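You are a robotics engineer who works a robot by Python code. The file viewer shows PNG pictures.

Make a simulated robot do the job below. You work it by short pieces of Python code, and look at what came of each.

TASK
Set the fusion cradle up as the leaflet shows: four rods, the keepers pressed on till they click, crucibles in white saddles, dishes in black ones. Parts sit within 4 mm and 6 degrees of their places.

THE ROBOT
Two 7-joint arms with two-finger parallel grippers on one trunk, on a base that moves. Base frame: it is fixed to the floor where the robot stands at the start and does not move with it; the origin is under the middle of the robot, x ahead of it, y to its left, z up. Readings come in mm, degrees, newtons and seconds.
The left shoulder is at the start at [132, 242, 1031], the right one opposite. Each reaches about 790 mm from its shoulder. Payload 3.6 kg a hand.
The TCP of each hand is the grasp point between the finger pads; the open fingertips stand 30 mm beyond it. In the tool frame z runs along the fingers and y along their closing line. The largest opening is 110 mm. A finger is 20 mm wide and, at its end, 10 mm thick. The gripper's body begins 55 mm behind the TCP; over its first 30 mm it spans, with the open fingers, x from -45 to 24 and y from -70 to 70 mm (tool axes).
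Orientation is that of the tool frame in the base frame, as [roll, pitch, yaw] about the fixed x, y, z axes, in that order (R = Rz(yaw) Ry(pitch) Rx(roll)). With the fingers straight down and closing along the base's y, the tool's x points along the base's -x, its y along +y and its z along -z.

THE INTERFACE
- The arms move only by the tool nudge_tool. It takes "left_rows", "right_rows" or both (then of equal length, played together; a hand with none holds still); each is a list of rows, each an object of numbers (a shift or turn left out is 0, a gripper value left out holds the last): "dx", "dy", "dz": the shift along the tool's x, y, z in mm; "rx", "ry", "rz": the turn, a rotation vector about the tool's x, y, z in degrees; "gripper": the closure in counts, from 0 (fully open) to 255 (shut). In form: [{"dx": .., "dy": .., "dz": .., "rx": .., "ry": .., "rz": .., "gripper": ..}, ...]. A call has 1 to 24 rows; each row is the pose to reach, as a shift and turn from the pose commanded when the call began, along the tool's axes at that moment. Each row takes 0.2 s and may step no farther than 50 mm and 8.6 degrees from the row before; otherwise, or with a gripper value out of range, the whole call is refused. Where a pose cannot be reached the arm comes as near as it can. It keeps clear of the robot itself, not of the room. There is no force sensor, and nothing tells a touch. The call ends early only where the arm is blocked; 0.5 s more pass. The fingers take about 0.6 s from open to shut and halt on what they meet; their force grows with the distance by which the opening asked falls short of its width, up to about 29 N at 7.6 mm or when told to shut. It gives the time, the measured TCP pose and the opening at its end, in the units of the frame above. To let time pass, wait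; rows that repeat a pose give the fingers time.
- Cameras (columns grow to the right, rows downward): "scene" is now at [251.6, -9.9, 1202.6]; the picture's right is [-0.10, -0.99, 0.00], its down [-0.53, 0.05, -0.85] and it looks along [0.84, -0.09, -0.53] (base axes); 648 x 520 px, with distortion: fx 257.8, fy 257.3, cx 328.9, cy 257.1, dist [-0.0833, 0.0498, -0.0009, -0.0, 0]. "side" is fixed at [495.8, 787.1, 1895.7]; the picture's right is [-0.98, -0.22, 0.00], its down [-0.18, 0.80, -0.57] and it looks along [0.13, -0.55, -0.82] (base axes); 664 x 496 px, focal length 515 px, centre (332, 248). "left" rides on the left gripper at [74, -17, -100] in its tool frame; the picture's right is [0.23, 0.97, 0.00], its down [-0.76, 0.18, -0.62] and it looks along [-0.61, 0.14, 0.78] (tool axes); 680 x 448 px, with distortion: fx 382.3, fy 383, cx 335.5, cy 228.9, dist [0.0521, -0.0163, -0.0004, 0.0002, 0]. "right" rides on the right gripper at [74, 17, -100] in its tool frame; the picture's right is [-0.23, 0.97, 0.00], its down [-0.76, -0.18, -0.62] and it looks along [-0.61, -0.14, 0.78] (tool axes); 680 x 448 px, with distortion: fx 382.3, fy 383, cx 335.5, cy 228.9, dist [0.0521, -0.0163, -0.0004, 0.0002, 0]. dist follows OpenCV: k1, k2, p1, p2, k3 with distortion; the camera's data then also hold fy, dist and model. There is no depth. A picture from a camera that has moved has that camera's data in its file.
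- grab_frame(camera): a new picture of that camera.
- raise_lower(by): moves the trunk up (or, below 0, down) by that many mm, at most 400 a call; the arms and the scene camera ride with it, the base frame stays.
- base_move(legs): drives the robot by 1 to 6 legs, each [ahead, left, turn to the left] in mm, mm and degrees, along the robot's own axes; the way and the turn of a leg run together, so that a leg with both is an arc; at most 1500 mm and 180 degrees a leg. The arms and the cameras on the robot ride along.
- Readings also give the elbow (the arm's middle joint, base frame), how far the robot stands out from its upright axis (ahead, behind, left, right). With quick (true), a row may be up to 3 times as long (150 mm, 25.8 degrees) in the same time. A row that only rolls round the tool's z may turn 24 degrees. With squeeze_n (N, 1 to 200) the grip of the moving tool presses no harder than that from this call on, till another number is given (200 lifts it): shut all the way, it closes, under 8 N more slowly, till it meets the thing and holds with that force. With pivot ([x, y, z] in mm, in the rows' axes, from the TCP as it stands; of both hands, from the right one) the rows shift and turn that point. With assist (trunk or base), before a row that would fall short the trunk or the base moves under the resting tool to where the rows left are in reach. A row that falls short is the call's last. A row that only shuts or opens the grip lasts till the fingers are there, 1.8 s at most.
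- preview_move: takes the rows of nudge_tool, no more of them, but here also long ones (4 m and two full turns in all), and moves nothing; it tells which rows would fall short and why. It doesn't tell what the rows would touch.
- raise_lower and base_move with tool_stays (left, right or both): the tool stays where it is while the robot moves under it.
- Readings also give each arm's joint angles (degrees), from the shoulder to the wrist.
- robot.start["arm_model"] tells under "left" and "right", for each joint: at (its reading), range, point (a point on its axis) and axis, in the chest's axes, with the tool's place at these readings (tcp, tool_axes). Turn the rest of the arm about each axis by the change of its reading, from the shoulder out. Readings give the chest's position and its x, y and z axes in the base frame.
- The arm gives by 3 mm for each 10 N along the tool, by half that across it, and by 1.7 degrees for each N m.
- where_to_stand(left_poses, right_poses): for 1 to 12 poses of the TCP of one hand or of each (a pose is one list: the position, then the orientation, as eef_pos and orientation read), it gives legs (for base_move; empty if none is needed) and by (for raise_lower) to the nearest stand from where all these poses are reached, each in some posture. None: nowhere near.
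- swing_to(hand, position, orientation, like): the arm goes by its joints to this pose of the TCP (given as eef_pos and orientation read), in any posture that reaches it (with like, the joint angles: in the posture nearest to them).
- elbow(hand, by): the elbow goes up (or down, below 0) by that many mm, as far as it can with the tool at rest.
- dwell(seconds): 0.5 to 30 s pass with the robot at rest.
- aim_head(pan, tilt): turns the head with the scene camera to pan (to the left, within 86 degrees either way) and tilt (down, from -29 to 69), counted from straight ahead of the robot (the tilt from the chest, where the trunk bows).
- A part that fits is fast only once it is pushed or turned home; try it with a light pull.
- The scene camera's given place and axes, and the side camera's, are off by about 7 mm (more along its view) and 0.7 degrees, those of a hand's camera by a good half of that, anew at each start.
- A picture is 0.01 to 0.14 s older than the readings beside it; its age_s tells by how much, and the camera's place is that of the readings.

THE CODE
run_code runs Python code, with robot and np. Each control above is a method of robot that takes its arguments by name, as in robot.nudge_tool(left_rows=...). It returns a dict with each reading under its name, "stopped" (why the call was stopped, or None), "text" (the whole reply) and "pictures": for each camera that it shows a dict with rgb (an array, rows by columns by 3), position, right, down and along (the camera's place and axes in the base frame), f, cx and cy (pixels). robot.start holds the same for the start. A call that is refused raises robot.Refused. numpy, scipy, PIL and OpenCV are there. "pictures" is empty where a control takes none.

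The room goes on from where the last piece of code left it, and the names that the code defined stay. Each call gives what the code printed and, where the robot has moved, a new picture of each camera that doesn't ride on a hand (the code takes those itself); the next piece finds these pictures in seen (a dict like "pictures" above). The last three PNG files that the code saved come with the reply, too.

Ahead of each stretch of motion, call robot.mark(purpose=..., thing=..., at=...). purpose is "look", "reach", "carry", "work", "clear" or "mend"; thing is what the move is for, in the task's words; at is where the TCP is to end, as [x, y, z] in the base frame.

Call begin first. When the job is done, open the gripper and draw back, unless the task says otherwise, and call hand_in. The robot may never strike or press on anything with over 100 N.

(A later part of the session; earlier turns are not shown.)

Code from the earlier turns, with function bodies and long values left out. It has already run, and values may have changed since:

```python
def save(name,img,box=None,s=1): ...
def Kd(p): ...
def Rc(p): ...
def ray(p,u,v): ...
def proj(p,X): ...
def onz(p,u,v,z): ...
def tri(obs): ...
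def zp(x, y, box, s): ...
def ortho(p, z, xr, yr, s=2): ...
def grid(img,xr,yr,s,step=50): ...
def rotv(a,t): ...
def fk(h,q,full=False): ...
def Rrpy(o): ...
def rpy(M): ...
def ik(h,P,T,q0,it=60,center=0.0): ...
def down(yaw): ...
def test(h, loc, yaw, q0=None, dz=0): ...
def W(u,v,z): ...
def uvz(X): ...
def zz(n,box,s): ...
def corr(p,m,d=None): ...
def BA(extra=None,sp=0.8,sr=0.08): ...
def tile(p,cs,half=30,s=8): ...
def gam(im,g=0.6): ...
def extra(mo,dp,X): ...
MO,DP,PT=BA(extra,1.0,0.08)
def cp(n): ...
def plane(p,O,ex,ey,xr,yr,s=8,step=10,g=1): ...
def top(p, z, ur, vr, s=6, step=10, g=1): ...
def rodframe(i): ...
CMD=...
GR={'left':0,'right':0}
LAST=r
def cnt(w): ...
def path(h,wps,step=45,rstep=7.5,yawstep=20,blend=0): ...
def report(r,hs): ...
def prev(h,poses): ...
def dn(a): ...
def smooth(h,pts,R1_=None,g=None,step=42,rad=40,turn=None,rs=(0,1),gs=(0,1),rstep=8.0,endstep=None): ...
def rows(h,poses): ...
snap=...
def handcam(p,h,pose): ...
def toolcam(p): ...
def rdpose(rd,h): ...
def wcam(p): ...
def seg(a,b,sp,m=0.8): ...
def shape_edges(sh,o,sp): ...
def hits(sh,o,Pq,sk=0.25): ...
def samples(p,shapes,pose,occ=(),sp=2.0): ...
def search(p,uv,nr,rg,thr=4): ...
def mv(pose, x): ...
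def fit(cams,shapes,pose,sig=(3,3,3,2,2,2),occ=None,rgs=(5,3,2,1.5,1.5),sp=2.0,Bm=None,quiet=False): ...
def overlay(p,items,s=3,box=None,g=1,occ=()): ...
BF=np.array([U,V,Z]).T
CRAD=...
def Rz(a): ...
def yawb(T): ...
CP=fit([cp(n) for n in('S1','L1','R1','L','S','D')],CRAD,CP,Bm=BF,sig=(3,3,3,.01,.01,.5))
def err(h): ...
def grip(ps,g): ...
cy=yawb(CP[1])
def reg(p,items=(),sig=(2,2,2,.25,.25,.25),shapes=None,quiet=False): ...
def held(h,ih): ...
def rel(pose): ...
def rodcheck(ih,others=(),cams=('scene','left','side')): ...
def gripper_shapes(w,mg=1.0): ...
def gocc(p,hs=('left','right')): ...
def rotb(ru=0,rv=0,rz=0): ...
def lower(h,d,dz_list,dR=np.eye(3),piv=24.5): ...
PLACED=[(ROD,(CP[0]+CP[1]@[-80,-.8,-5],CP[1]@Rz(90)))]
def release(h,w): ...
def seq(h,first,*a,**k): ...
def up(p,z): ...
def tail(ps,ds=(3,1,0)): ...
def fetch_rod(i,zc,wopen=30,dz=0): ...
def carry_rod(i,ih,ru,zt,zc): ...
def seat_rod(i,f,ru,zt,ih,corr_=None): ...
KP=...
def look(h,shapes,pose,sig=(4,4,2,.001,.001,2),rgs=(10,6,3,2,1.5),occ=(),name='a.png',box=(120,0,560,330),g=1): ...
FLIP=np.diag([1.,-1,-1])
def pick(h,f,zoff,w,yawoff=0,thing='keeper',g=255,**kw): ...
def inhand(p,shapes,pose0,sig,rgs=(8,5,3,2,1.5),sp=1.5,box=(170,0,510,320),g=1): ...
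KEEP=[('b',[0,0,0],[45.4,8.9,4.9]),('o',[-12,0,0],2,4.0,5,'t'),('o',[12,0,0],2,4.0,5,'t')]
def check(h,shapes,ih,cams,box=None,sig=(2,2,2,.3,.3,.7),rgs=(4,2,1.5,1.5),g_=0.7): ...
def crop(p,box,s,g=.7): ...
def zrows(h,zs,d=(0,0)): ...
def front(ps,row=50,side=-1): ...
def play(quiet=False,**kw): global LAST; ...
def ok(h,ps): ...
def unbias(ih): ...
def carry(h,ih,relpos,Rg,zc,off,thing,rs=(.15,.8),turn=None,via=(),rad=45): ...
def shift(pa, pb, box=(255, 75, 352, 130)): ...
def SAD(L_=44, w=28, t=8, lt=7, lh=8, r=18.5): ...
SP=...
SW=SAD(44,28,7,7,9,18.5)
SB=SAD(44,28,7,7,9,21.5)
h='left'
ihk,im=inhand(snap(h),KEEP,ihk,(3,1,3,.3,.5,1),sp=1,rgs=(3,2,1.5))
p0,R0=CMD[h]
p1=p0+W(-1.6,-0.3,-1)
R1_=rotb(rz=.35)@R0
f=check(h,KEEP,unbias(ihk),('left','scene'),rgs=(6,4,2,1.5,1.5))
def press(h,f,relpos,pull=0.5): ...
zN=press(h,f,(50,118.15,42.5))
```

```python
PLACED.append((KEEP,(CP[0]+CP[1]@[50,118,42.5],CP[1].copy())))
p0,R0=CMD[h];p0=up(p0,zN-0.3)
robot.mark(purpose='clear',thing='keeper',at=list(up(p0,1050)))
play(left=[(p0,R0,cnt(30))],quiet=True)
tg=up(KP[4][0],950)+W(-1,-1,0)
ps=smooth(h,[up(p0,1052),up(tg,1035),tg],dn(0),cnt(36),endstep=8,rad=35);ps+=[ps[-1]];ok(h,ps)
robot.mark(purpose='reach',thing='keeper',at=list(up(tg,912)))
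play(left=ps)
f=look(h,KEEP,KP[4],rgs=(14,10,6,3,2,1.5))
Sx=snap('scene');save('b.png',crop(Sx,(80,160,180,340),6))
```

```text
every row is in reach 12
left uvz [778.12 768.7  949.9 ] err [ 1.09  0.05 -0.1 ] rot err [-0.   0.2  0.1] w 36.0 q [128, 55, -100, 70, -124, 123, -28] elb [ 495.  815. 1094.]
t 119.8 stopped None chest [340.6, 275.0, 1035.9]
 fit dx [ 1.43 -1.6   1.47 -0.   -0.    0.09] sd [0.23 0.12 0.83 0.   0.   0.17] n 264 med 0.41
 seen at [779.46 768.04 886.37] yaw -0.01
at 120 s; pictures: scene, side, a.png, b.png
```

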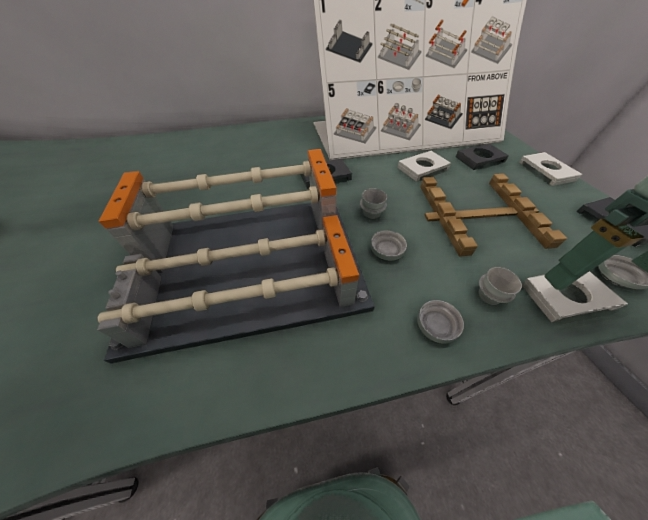

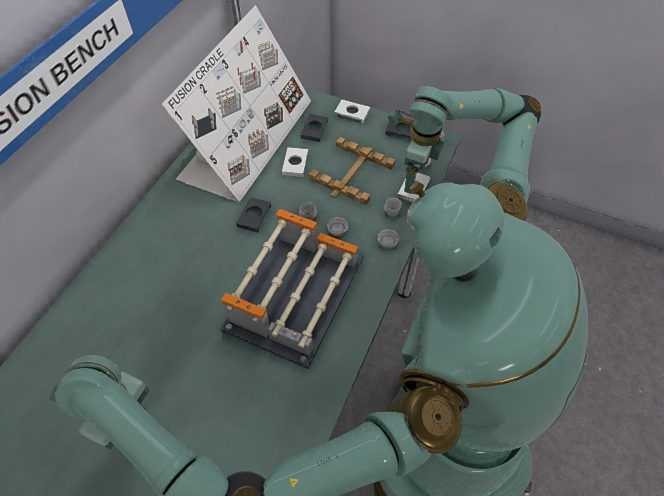

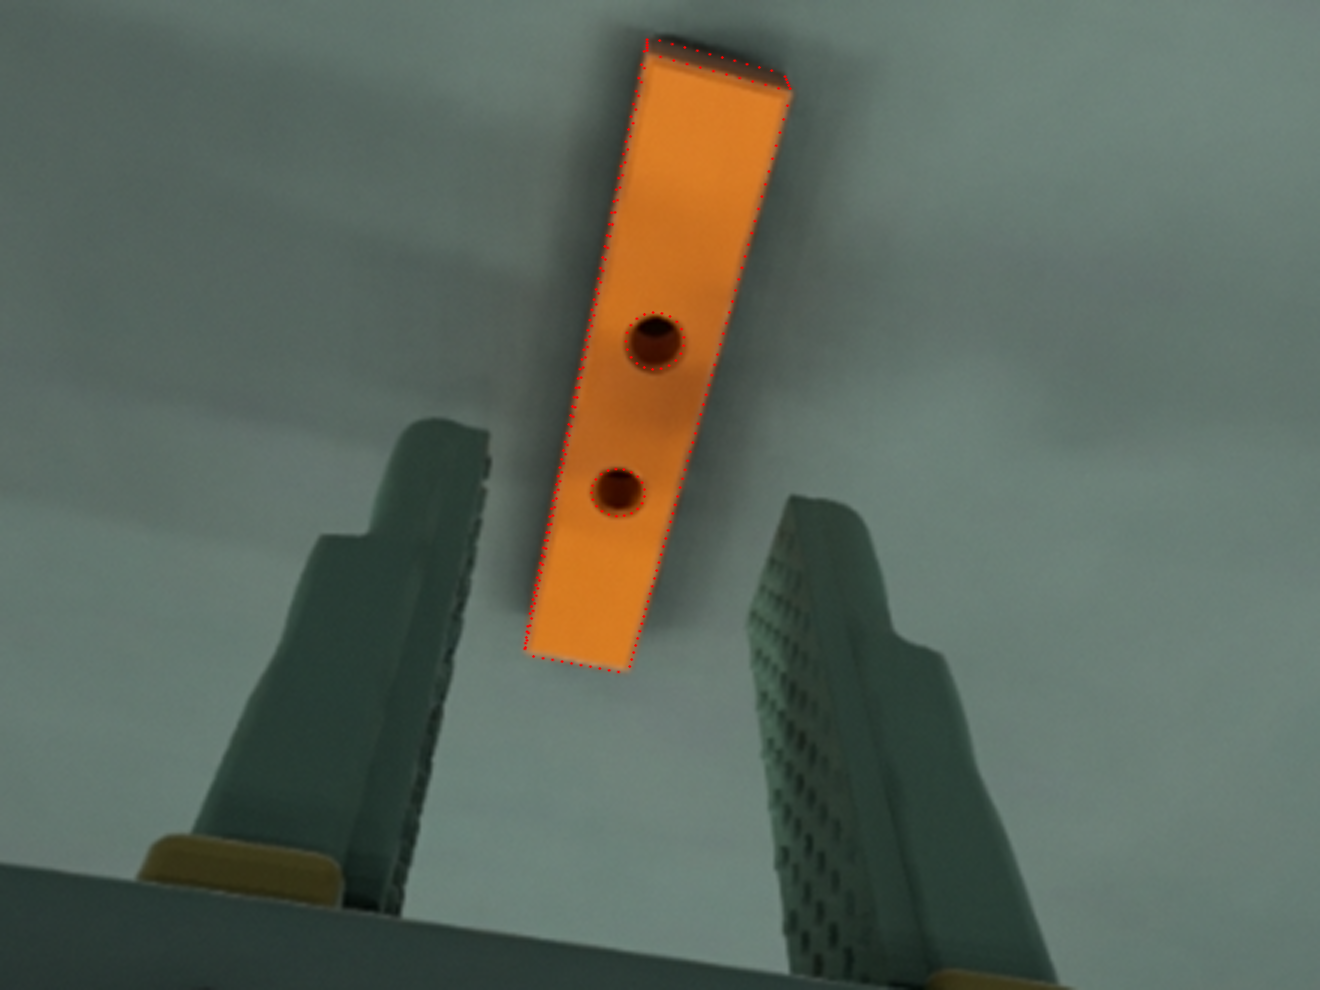

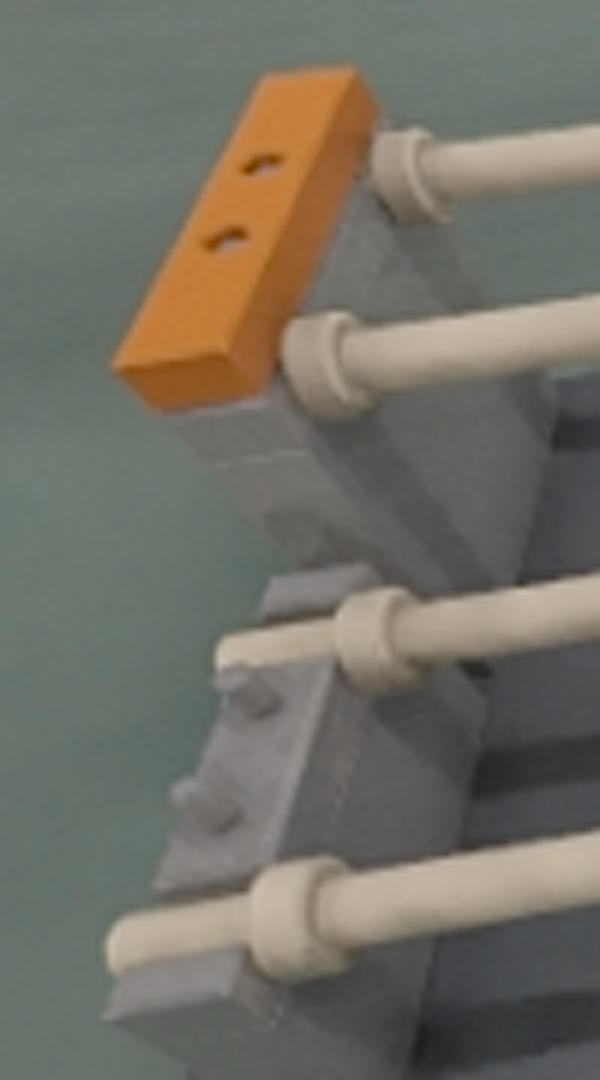

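```python
pick(h,f,25.8,30)
assert 15.5<LAST['left_width']<18
ihk,im=inhand(snap(h),KEEP,(np.array([0.5,0,26.]),FLIP),(3,1,3,.3,.5,1),sp=1)
def carry(h,ih,relpos,Rg,zc,off,thing,rs=(.15,.8),turn=None,via=(),rad=45,z0=None):
    p0=CMD[h][0];tg=CP[0]+CP[1]@np.array(relpos,float)-Rg@ih[0]-W(*off)
    ps=tail(smooth(h,[up(p0,z0 or zc)]+list(via)+[up(tg,zc),tg],Rg,rs=rs,endstep=4,rad=rad,turn=turn),(1.5,0));ps+=[ps[-1]]
    ok(h,ps)
    robot.mark(purpose='carry',thing=thing,at=list(tg))
    play(**{h:ps})
carry(h,unbias(ihk),(-50,118.3,22),dn(cy+0.1),1042,(3.6,1.0,-.5),'keeper',z0=1000,rad=35)
ihk,im=inhand(snap(h),KEEP,ihk,(3,1,3,.3,.5,1),sp=1,rgs=(3,2,1.5))
f=check(h,KEEP,unbias(ihk),('left','scene','side'),rgs=(6,4,2,1.5,1.5))
```

```text
left uvz [780.19 767.47 913.7 ] err [ 1.6  -0.53  1.45] rot err [-0.1  -0.2   0.19] w 17.1 q [122, 56, -98, 72, -123, 117, -23] elb [ 494.  818. 1073.]
t 121.3 stopped None chest [340.6, 275.0, 1035.9]
 fit dx [-0.54 -0.31  0.88 -0.15  0.14  0.1 ] sd [0.21 0.11 0.48 0.3  0.43 0.16] n 274 med 0.39
 in hand [-0.04 -0.31 26.88] [-0.15  0.14  0.1 ]
every row is in reach 16
left uvz [596.89 490.4  989.8 ] err [ 2.17 -0.89  0.8 ] rot err [-0.1  -0.2  -0.04] w 17.1 q [120, 42, -73, 122, -119, 134, 35] elb [ 543.  765. 1091.]
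t 124.9 stopped None chest [338.3, 274.7, 1038.1]
 fit dx [-0.08  0.13  0.68 -0.1   0.01 -0.01] sd [0.21 0.12 0.52 0.29 0.36 0.15] n 267 med 0.34
 in hand [-0.12 -0.17 27.56] [-0.1   0.01 -0.01]
 fit dx [ 0.75 -0.96 -0.01 -0.02 -0.   -0.06] sd [1.27 0.2  1.96 0.25 0.25 0.21] n 30 med 0.19
readings [-51.4  116.22  22.62] yaw -0.03 up leans [-0.34  0.35]
 fit dx [-0.3   0.83  1.23 -0.1   0.09  0.08] sd [0.19 0.12 0.51 0.29 0.26 0.16] n 190 med 0.31
['left'] [-51.7  117.05  23.85] yaw 0.04 up leans [-0.26  0.45]
 fit dx [-0.22  0.85  1.39 -0.09  0.1   0.06] sd [0.13 0.08 0.23 0.29 0.25 0.14] n 431 med 0.38
['left', 'scene', 'side'] [-51.62 117.08  24.01] yaw 0.03 up leans [-0.24  0.44]
at 125 s; pictures: scene, side, a.png, b.png
```

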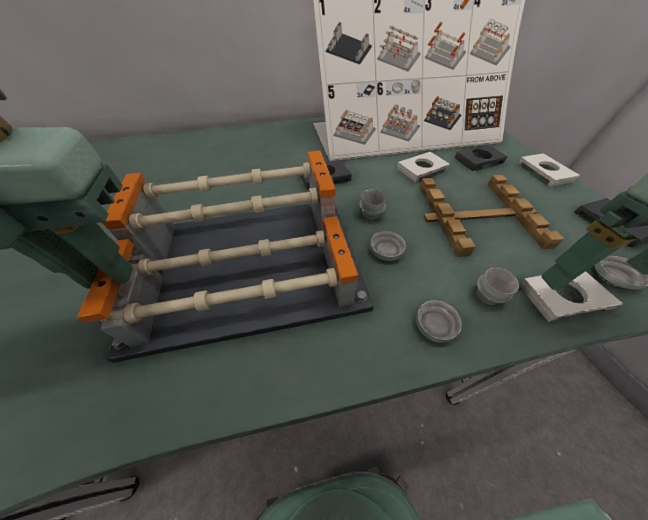

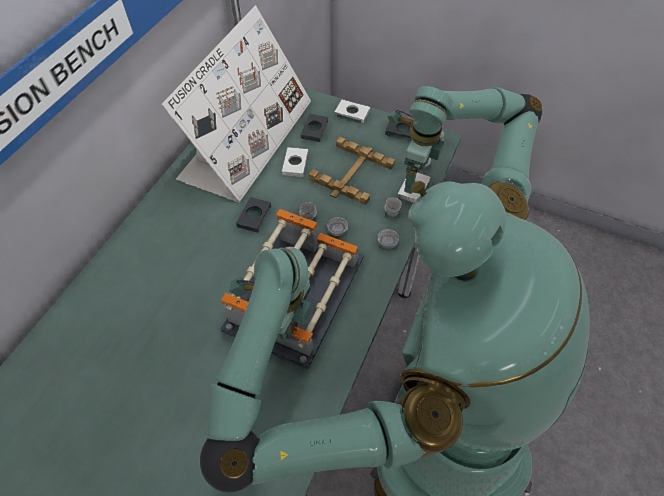

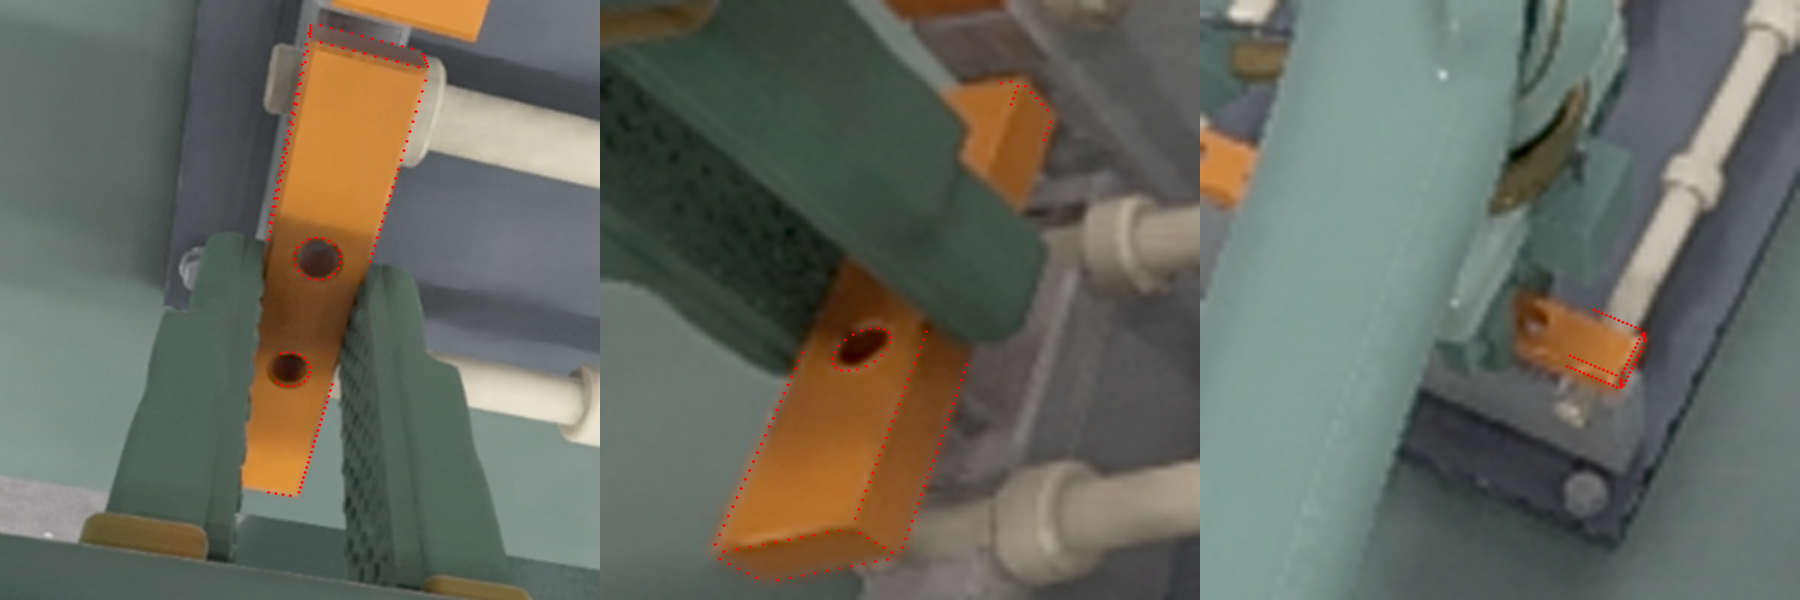

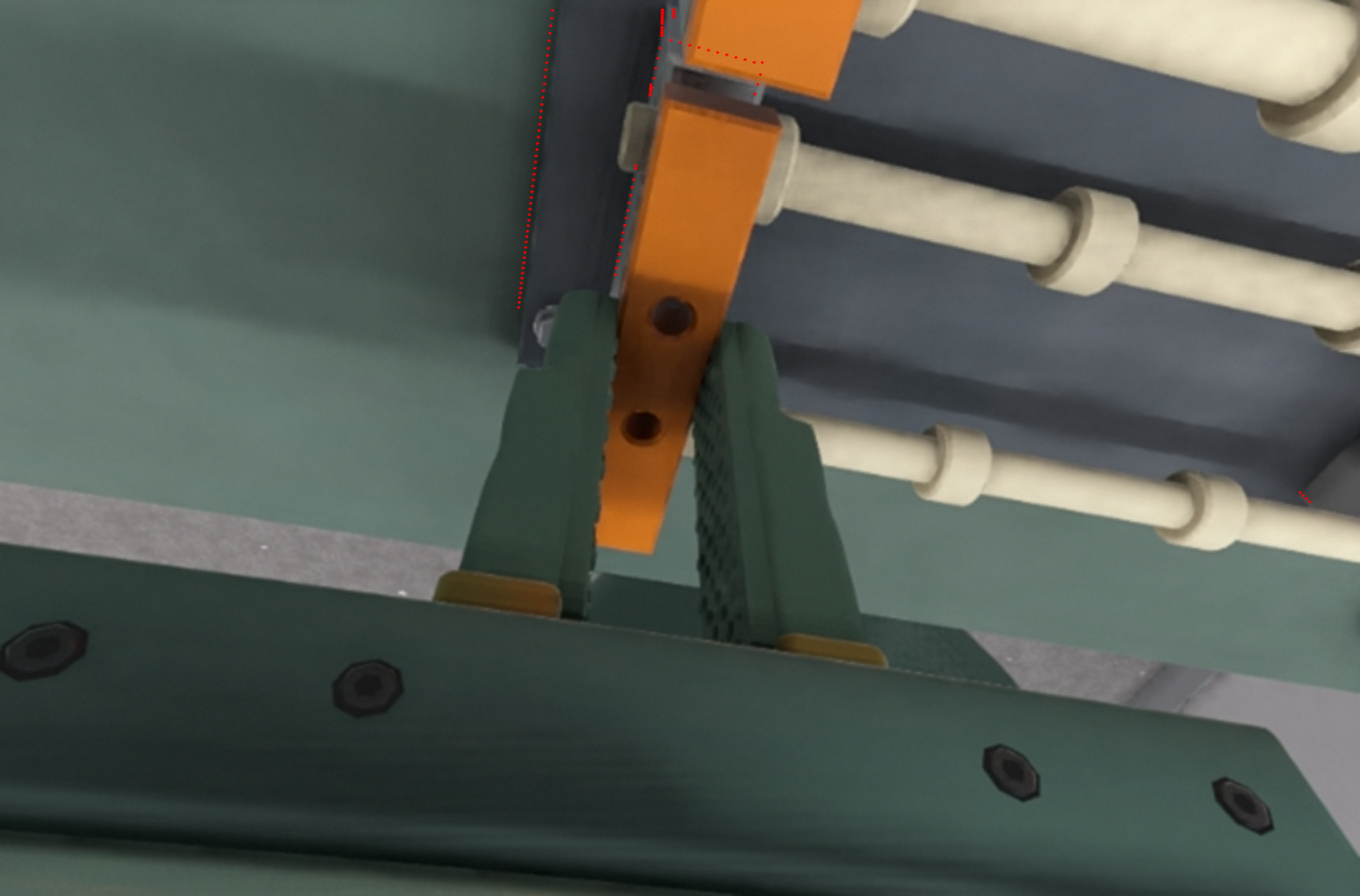

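```python
def rodshapes(u,v,z): return [('c',[u,v,z],1,6,130)]+[('c',[u,v+s*35,z],1,10,5) for s in(-1,1)]+[('c',[u,v+s*103.7,z],1,10,3.7) for s in(-1,1)]
def keepshapes(u,v,z): return [('b',[u,v,z],[45.4,8.9,4.9],'top')]+[('o',[u+s*12,v,z],2,4.0,4.9,'t') for s in(-1,1)]
FULL=CRAD+sum([rodshapes(*a) for a in((-80.3,-.6,-5),(-20.4,1.1,-5),(19.9,.85,29.9),(79.7,-.8,29.8))],[])+keepshapes(50,-118,42.5)+keepshapes(-50,-118,7.5)+keepshapes(50,118,42.5)
def reg(p,items=(),sig=(2,2,2,.25,.25,.25),shapes=None,quiet=False):
    q=wcam(p);oc=gocc(p)+[it for it in items if not any(it is x for x in PLACED[:NF])]
    f=fit([q],shapes or FULL,CP,Bm=BF,sig=sig,occ=[oc],rgs=(5,3,1.5,1.5),quiet=quiet)
    dR=CP[1]@f[1].T;o=dict(q);o['position']=CP[0]+dR@(q['position']-f[0]);o['right'],o['down'],o['along']=(dR@Rc(q)).T
    return o
NF=len(PLACED)
f=check(h,KEEP,unbias(ihk),('left','scene'),rgs=(6,4,2,1.5,1.5))
```

```text
fit dx [-1.29 -1.4  -1.15 -0.3   0.06  0.03] sd [0.1  0.14 0.32 0.15 0.14 0.07] n 497 med 0.26
readings [-51.4  116.22  22.62] yaw -0.03 up leans [-0.34  0.35]
 fit dx [ 0.55  1.    1.63 -0.05 -0.04  0.06] sd [0.28 0.12 0.55 0.29 0.28 0.17] n 165 med 0.38
['left'] [-50.85 117.22  24.25] yaw 0.03 up leans [-0.39  0.4 ]
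 fit dx [0.18 0.93 0.98 0.   0.09 0.05] sd [0.19 0.09 0.23 0.29 0.25 0.16] n 330 med 0.38
['left', 'scene'] [-51.22 117.16  23.6 ] yaw 0.02 up leans [-0.25  0.35]
at 125 s; pictures: a.png, b.png
```

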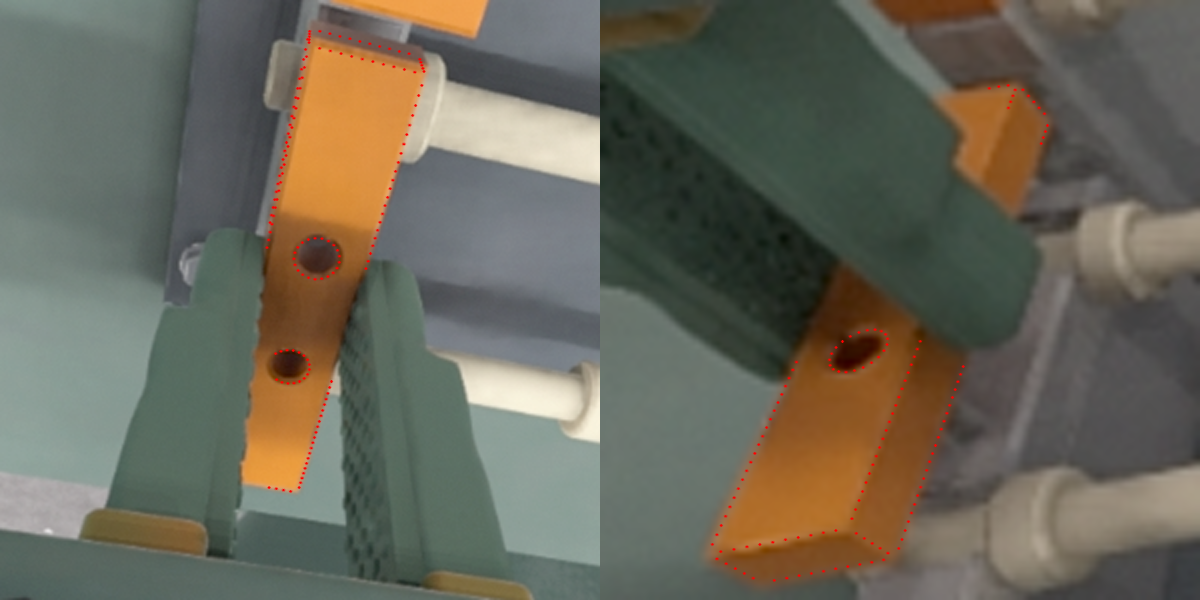

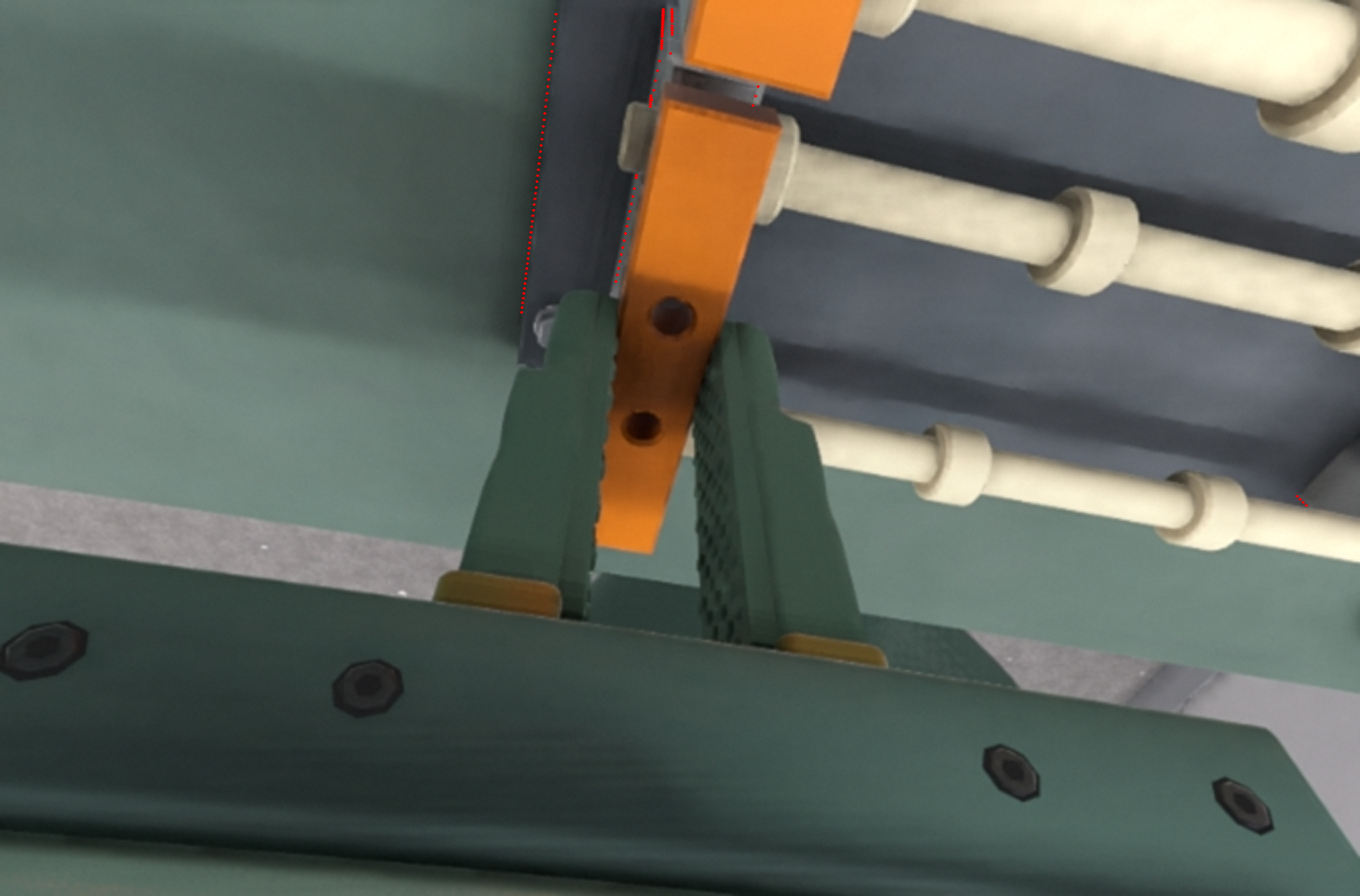

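```python
zN=press(h,f,(-49.9,118.55,7.9))
```

```text
left uvz [597.83 492.42 975.1 ] err [2.05 0.01 8.8 ] rot err [-0.1  -0.7   0.06] w 17.1 q [117, 42, -73, 124, -120, 132, 37] elb [ 544.  767. 1080.]
t 126.5 stopped None chest [338.6, 273.8, 1039.4]
planned rest 973.3015746008995 by reading 974.3004976437917
left uvz [597.83 492.42 975.1 ] err [2.05 0.01 0.8 ] rot err [-0.1  -0.6  -0.04] w 17.1 q [118, 42, -73, 124, -120, 132, 37] elb [ 544.  767. 1080.]
t 127.4 stopped None chest [338.8, 275.2, 1039.4]
rise under pull 0.0 pull mm 0.0005384785538353754
at 127 s; pictures: scene, side, a.png, b.png
```

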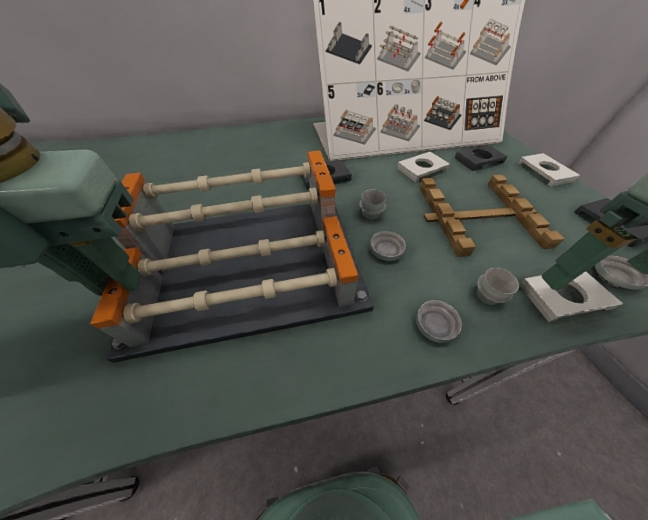

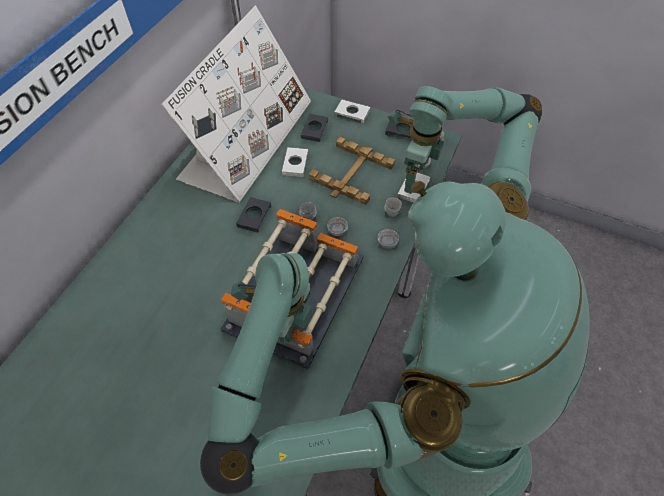

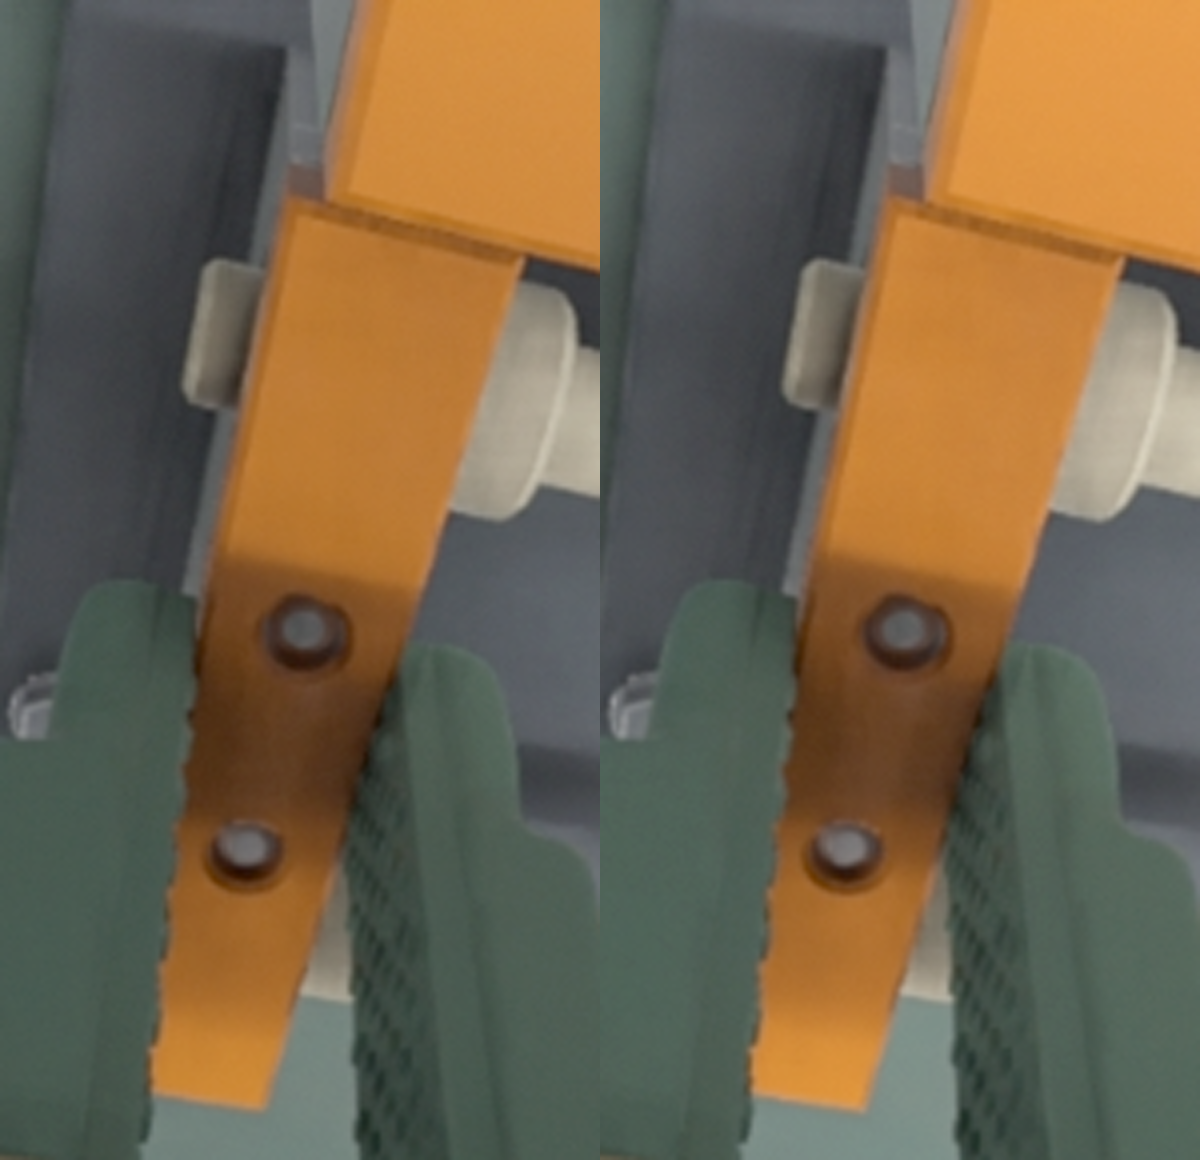

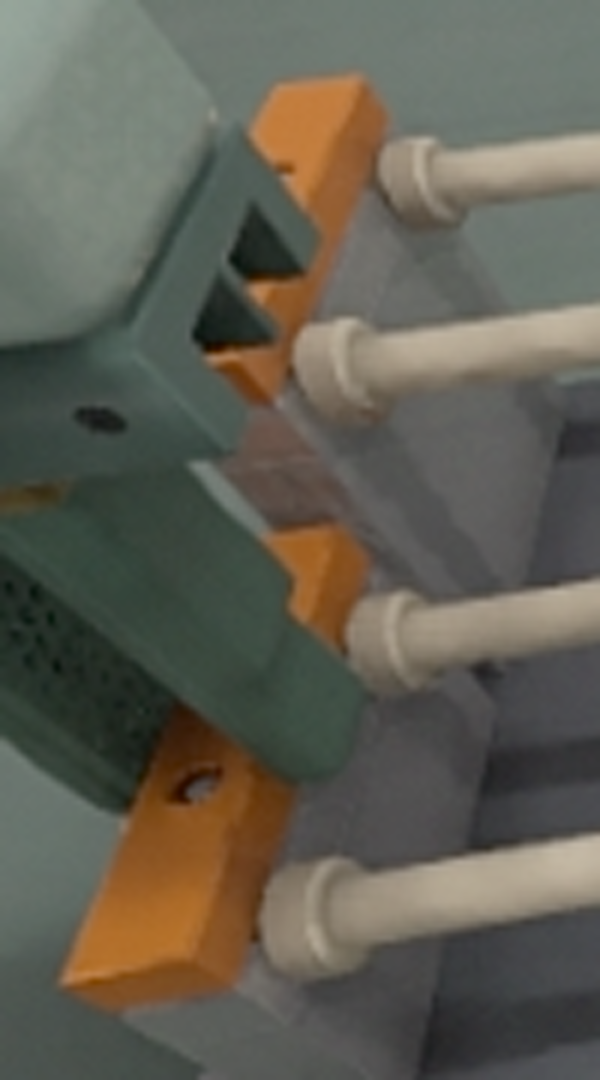

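```python
import inspect
print(h,zN,uvz(CMD['left'][0]),uvz(CMD['right'][0]),GR,len(PLACED),NF,len(FULL))
print(SW);print(SB);print(SP);print(PT)
```

```text
left 973.8010361223455 [595.78 492.41 974.3 ] [504.83 -25.04 965.  ] {'left': np.float64(255.0), 'right': np.float64(18.54545454545456)} 7 7 54
[('b', [0, 0, -3.5], [44, 28, 3.5], 'topv'), ('o', [0, 0, -1], 2, 18.5, 1, 't'), ('b', [-40.5, 0, -11.5], [3.5, 28, 4.5], 'botv'), ('b', [40.5, 0, -11.5], [3.5, 28, 4.5], 'botv')]
[('b', [0, 0, -3.5], [44, 28, 3.5], 'topv'), ('o', [0, 0, -1], 2, 21.5, 1, 't'), ('b', [-40.5, 0, -11.5], [3.5, 28, 4.5], 'botv'), ('b', [40.5, 0, -11.5], [3.5, 28, 4.5], 'botv')]
{'W1': (array([ 491.57, -122.08,  894.62]), array([[ 0.21, -0.98, -0.  ],
       [ 0.98,  0.21, -0.  ],
       [ 0.  , -0.  ,  1.  ]])), 'W2': (array([ 812.38, -135.97,  895.11]), array([[-0.11, -0.99, -0.  ],
       [ 0.99, -0.11, -0.  ],
       [ 0.  , -0.  ,  1.  ]])), 'W3': (array([ 705.33, -365.27,  895.58]), array([[ 0.99,  0.15,  0.  ],
       [-0.15,  0.99,  0.  ],
       [-0.  , -0.  ,  1.  ]])), 'B1': (array([ 551.88, -325.81,  894.17]), array([[ 1.  ,  0.08,  0.  ],
       [-0.08,  1.  , -0.  ],
       [-0.  ,  0.  ,  1.  ]])), 'B2': (array([ 794.09, -274.89,  895.65]), array([[ 0.03, -1.  ,  0.  ],
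       [ 1.  ,  0.03, -0.  ],
       [ 0.  ,  0.  ,  1.  ]])), 'B3': (array([864.71,  58.54, 894.98]), array([[ 0.08, -1.  ,  0.  ],
       [ 1.  ,  0.08, -0.  ],
       [ 0.  ,  0.  ,  1.  ]]))}
{'K1h1': array([539.82, 222.02, 890.01]), 'K1h2': array([534.18, 198.7 , 890.04]), 'K1fr': array([534.72, 164.05, 890.08]), 'K1fl': array([556.09, 252.6 , 890.11]), 'K2h1': array([817.09, -13.58, 890.03]), 'K2h2': array([840.54, -18.54, 890.14]), 'K3h1': array([855.9 , 446.21, 890.14]), 'K3h2': array([879.88, 441.49, 890.11]), 'pFR': array([577.26, 116.52, 888.57]), 'pFL': array([634.5 , 410.24, 888.69]), 'pBR': array([780.79,  77.45, 888.61]), 'pBL': array([836.62, 371.17, 888.69]), 'RL1': array([623.74, 139.69, 948.51]), 'RL2': array([647.42, 135.07, 948.54]), 'RH1': array([721.97, 120.51, 983.44]), 'RH2': array([744.97, 116.08, 983.33]), 'LL1': array([668.61, 371.52, 948.42]), 'LL2': array([691.99, 366.94, 948.43]), 'LH1': array([766.81, 352.22, 983.41]), 'LH2': array([789.83, 347.72, 983.32]), 'W1nl': array([473.49, -72.83, 893.54]), 'W1nr': array([ 455.32, -159.87,  893.84]), 'W1fr': array([ 509.89, -171.36,  894.06]), 'W1fl': array([527.96, -84.84, 894.06]), 'r1c1': array([634.46, -27.15, 900.77]), 'r1c2': array([613.88, -92.14, 900.81]), 'r1c3': array([ 592.57, -158.67,  900.7 ]), 'r1c4': array([ 571.94, -224.42,  900.67]), 'r2c1': array([670.67, -38.27, 900.59]), 'r2c2': array([ 649.59, -103.58,  900.86]), 'r2c3': array([ 628.8 , -170.74,  900.69]), 'r2c4': array([ 608.35, -235.98,  900.69]), 'r3c1': array([710.49, -50.59, 900.65]), 'r3c2': array([ 689.83, -115.93,  900.69]), 'r3c3': array([ 669.34, -182.95,  900.61]), 'r3c4': array([ 648.56, -248.79,  900.67]), 'r4c1': array([748.38, -62.47, 900.69]), 'r4c2': array([ 727.98, -128.3 ,  900.73]), 'r4c3': array([ 706.89, -194.97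,  900.71]), 'r4c4': array([ 686.66, -260.46,  900.76]), 'dish1': array([528.59,  56.37, 893.14]), 'dish2': array([ 485.08, -217.78,  893.12]), 'dish3': array([654.9 ,  48.49, 893.2 ]), 'cruc1': array([532.86, -32.51, 914.87]), 'cruc2': array([ 458.47, -299.89,  914.71]), 'cruc3': array([733.69,  29.68, 914.78]), 'W2': array([ 811.43, -135.09,  895.55]), 'W3': array([ 704.97, -365.76,  894.52]), 'B1': array([ 550.65, -324.65,  895.38]), 'B2': array([ 793.56, -273.96,  895.8 ]), 'B3': array([863.82,  58.32, 896.58])}
at 127 s; pictures: none, as the robot has not moved
```

```python
h='left';R0=CMD[h][1];print(yawb(R0))
p0=up(CMD[h][0],zN-0.3)
first=[(p0,R0,cnt(30)),(p0,R0,cnt(30))]
tg=W(730,640,1120)
ps=seq(h,first,[up(p0,1075),tg],dn(0),rad=40,rs=(.3,1))
ok(h,ps)
robot.mark(purpose='clear',thing='keeper',at=list(tg))
play(left=first[:1],quiet=True);print(LAST['left_width'])
play(left=ps[2:])
KS=(KEEP,(CP[0]+CP[1]@[-50,118,7.5],CP[1].copy()))
PLACED.append(KS);FULL+=keepshapes(-50,118,7.5);NF=len(PLACED)
f=look('right',SW,SP['W1'],box=(60,0,620,400))
pl=snap('left');save('b.png',pl['rgb'],None,2)
```

```text
0.1369038362492745
every row is in reach 10
29.9
left uvz [ 734.09  637.28 1120.8 ] err [ 4.09 -2.72  0.8 ] rot err [-0.2  0.2  0.1] w 29.9 q [149, 41, -104, 72, -122, 145, -25] elb [ 498.  759. 1195.]
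t 130.2 stopped None chest [338.7, 275.3, 1039.5]
 fit dx [ 0.37 -1.44 -1.09  0.   -0.    0.17] sd [0.14 0.1  0.3  0.   0.   0.17] n 308 med 0.25
 seen at [506.2  -27.49 893.52] yaw 89.15
at 130 s; pictures: scene, side, a.png, b.png
```

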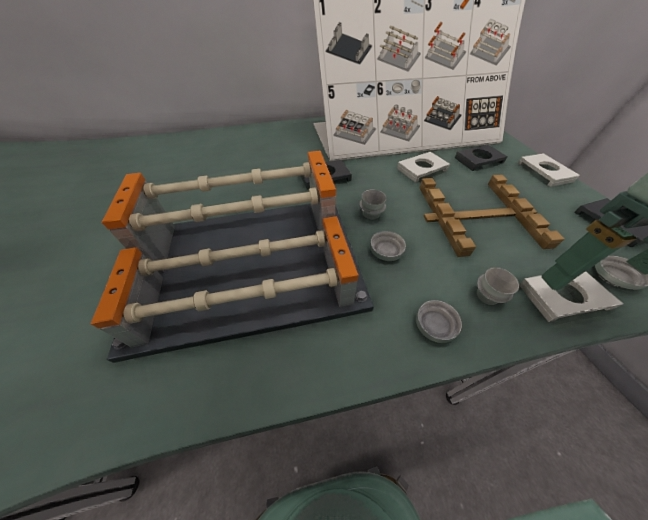

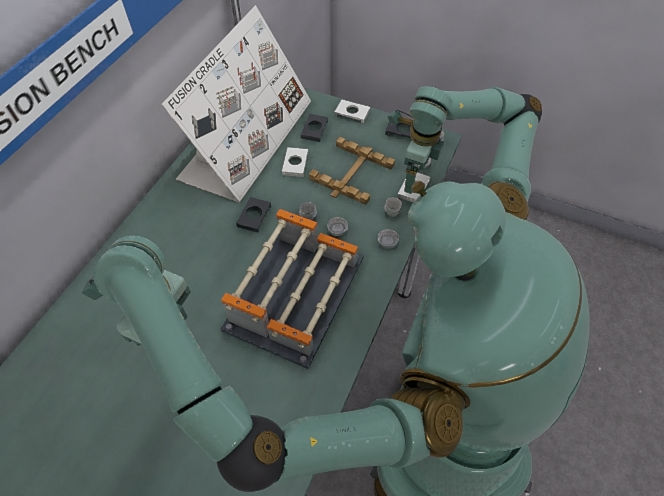

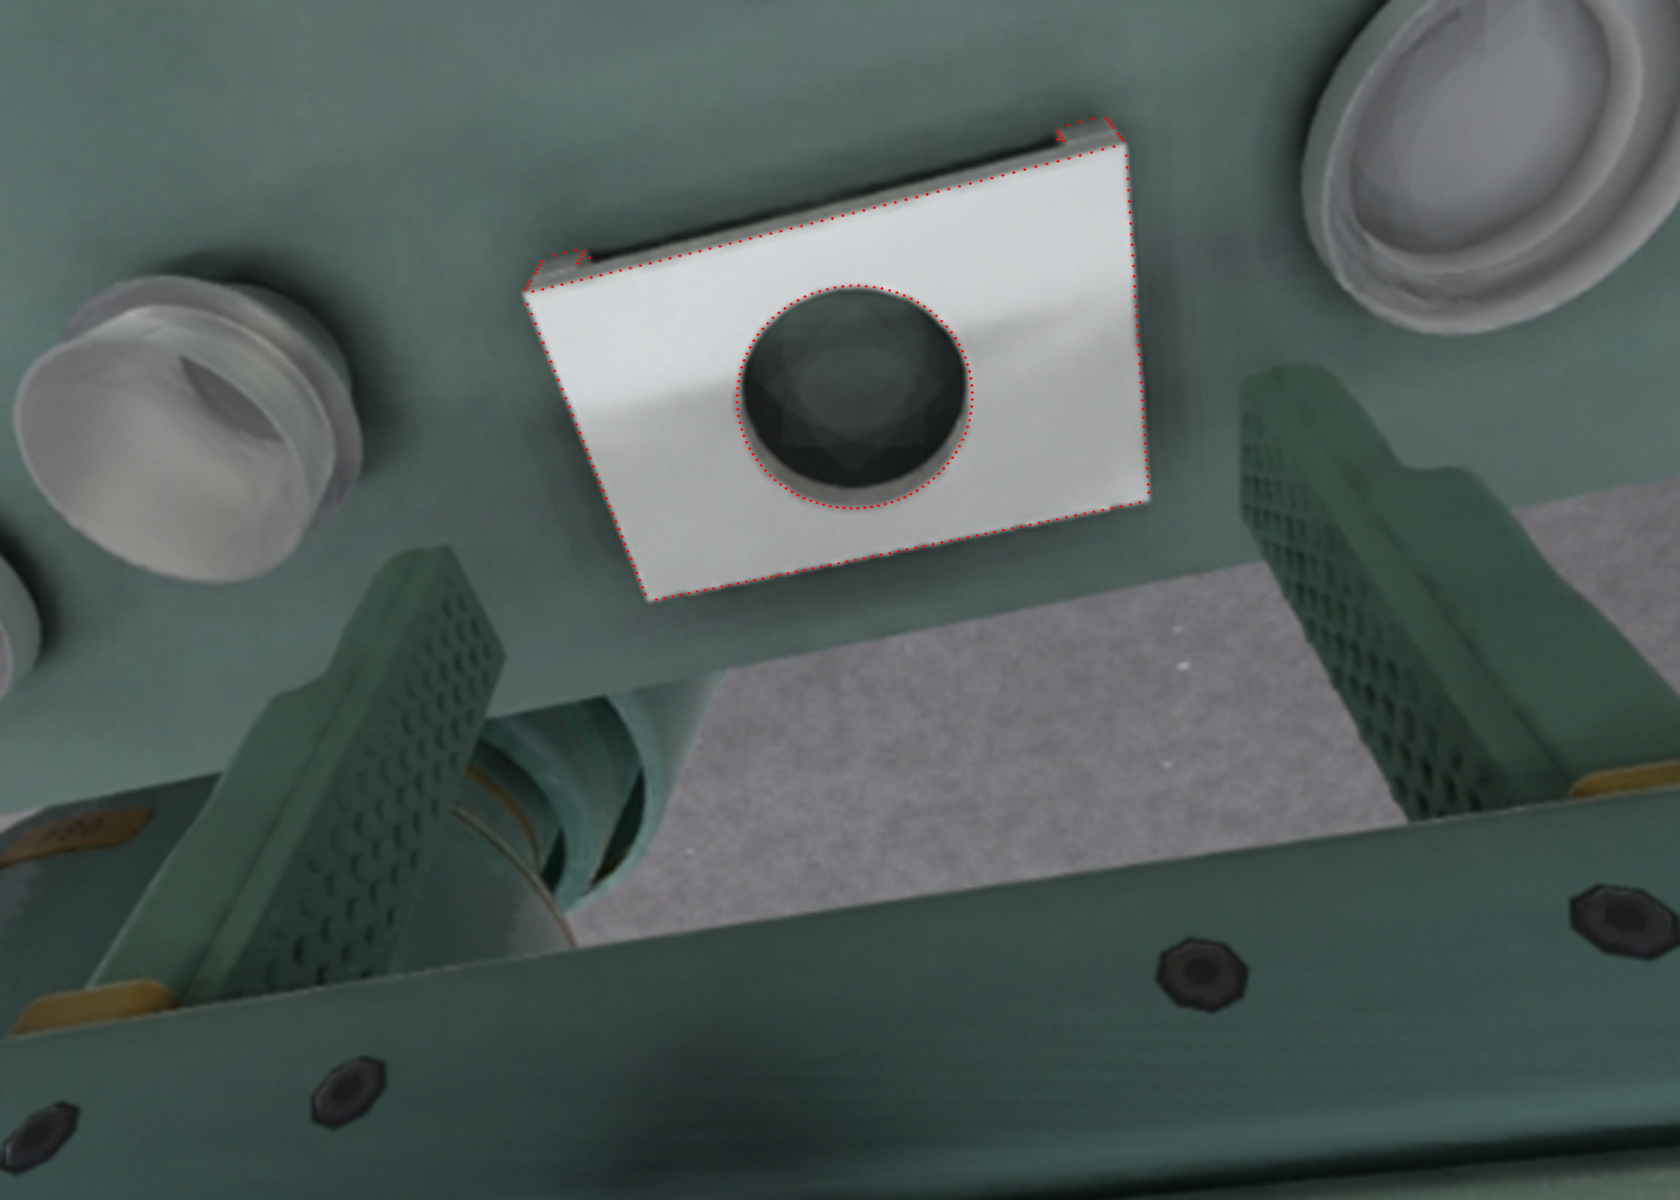

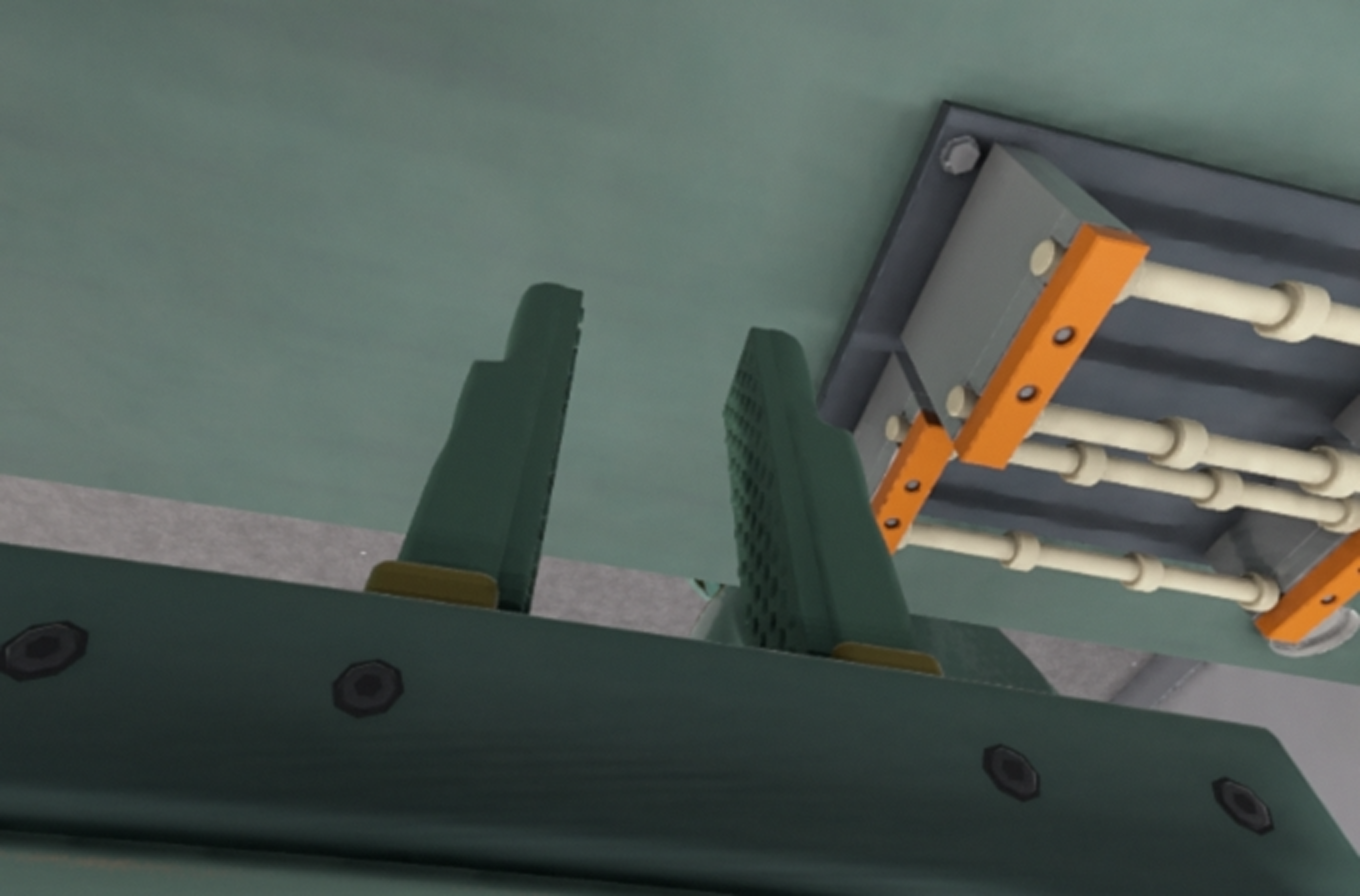

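```python
r=robot.grab_frame(camera='left');print([k for k in r]);print(r['text'][:600])
pl=snap('left');ps_=snap('scene')
pl['read']=dict(pl['read'])
print(uvz(pl['position']),uvz(LAST['pictures']['left']['position']) if 'left' in LAST['pictures'] else None)
a=crop(pl,(410,100,600,300),6);b=crop(ps_,(80,160,170,340),7)
save('a.png',a);save('b.png',b)
q=reg(pl,PLACED);qs=reg(ps_,PLACED)
for (u,v,z) in[(-50,118,7.5),(50,118,42.5),(-50,-118,7.5),(50,-118,42.5)]:
    g0=(CP[0]+CP[1]@[u,v,z],CP[1].copy())
    oc=[gocc(p)+[(CRAD,CP)]+[it for it in PLACED if np.linalg.norm(it[1][0]-g0[0])>5] for p in(pl,ps_)]
    f_=fit([q,qs],KEEP,g0,Bm=BF,sig=(.3,.3,2,.3,.3,.3),occ=oc,rgs=(3,1.5,1.5),sp=1.2,quiet=True);print((u,v,z),rel(f_))
```

```text
['stopped', 'text', 'taken', 'pictures']
taken
[ 807.42  655.2  1221.7 ] None
 fit dx [ 0.45 -0.23  0.29  0.14 -0.11 -0.03] sd [0.18 0.27 0.3  0.07 0.09 0.05] n 1565 med 0.32
 fit dx [-0.82  0.02  0.39 -0.02 -0.19 -0.06] sd [0.18 0.1  0.17 0.1  0.09 0.08] n 2605 med 0.34
(-50, 118, 7.5) [-49.92 117.87   7.62]
(50, 118, 42.5) [ 50.13 117.97  42.48]
(-50, -118, 7.5) [ -50.02 -118.04    7.56]
(50, -118, 42.5) [  49.98 -118.01   42.74]
at 130 s; pictures: a.png, b.png
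```

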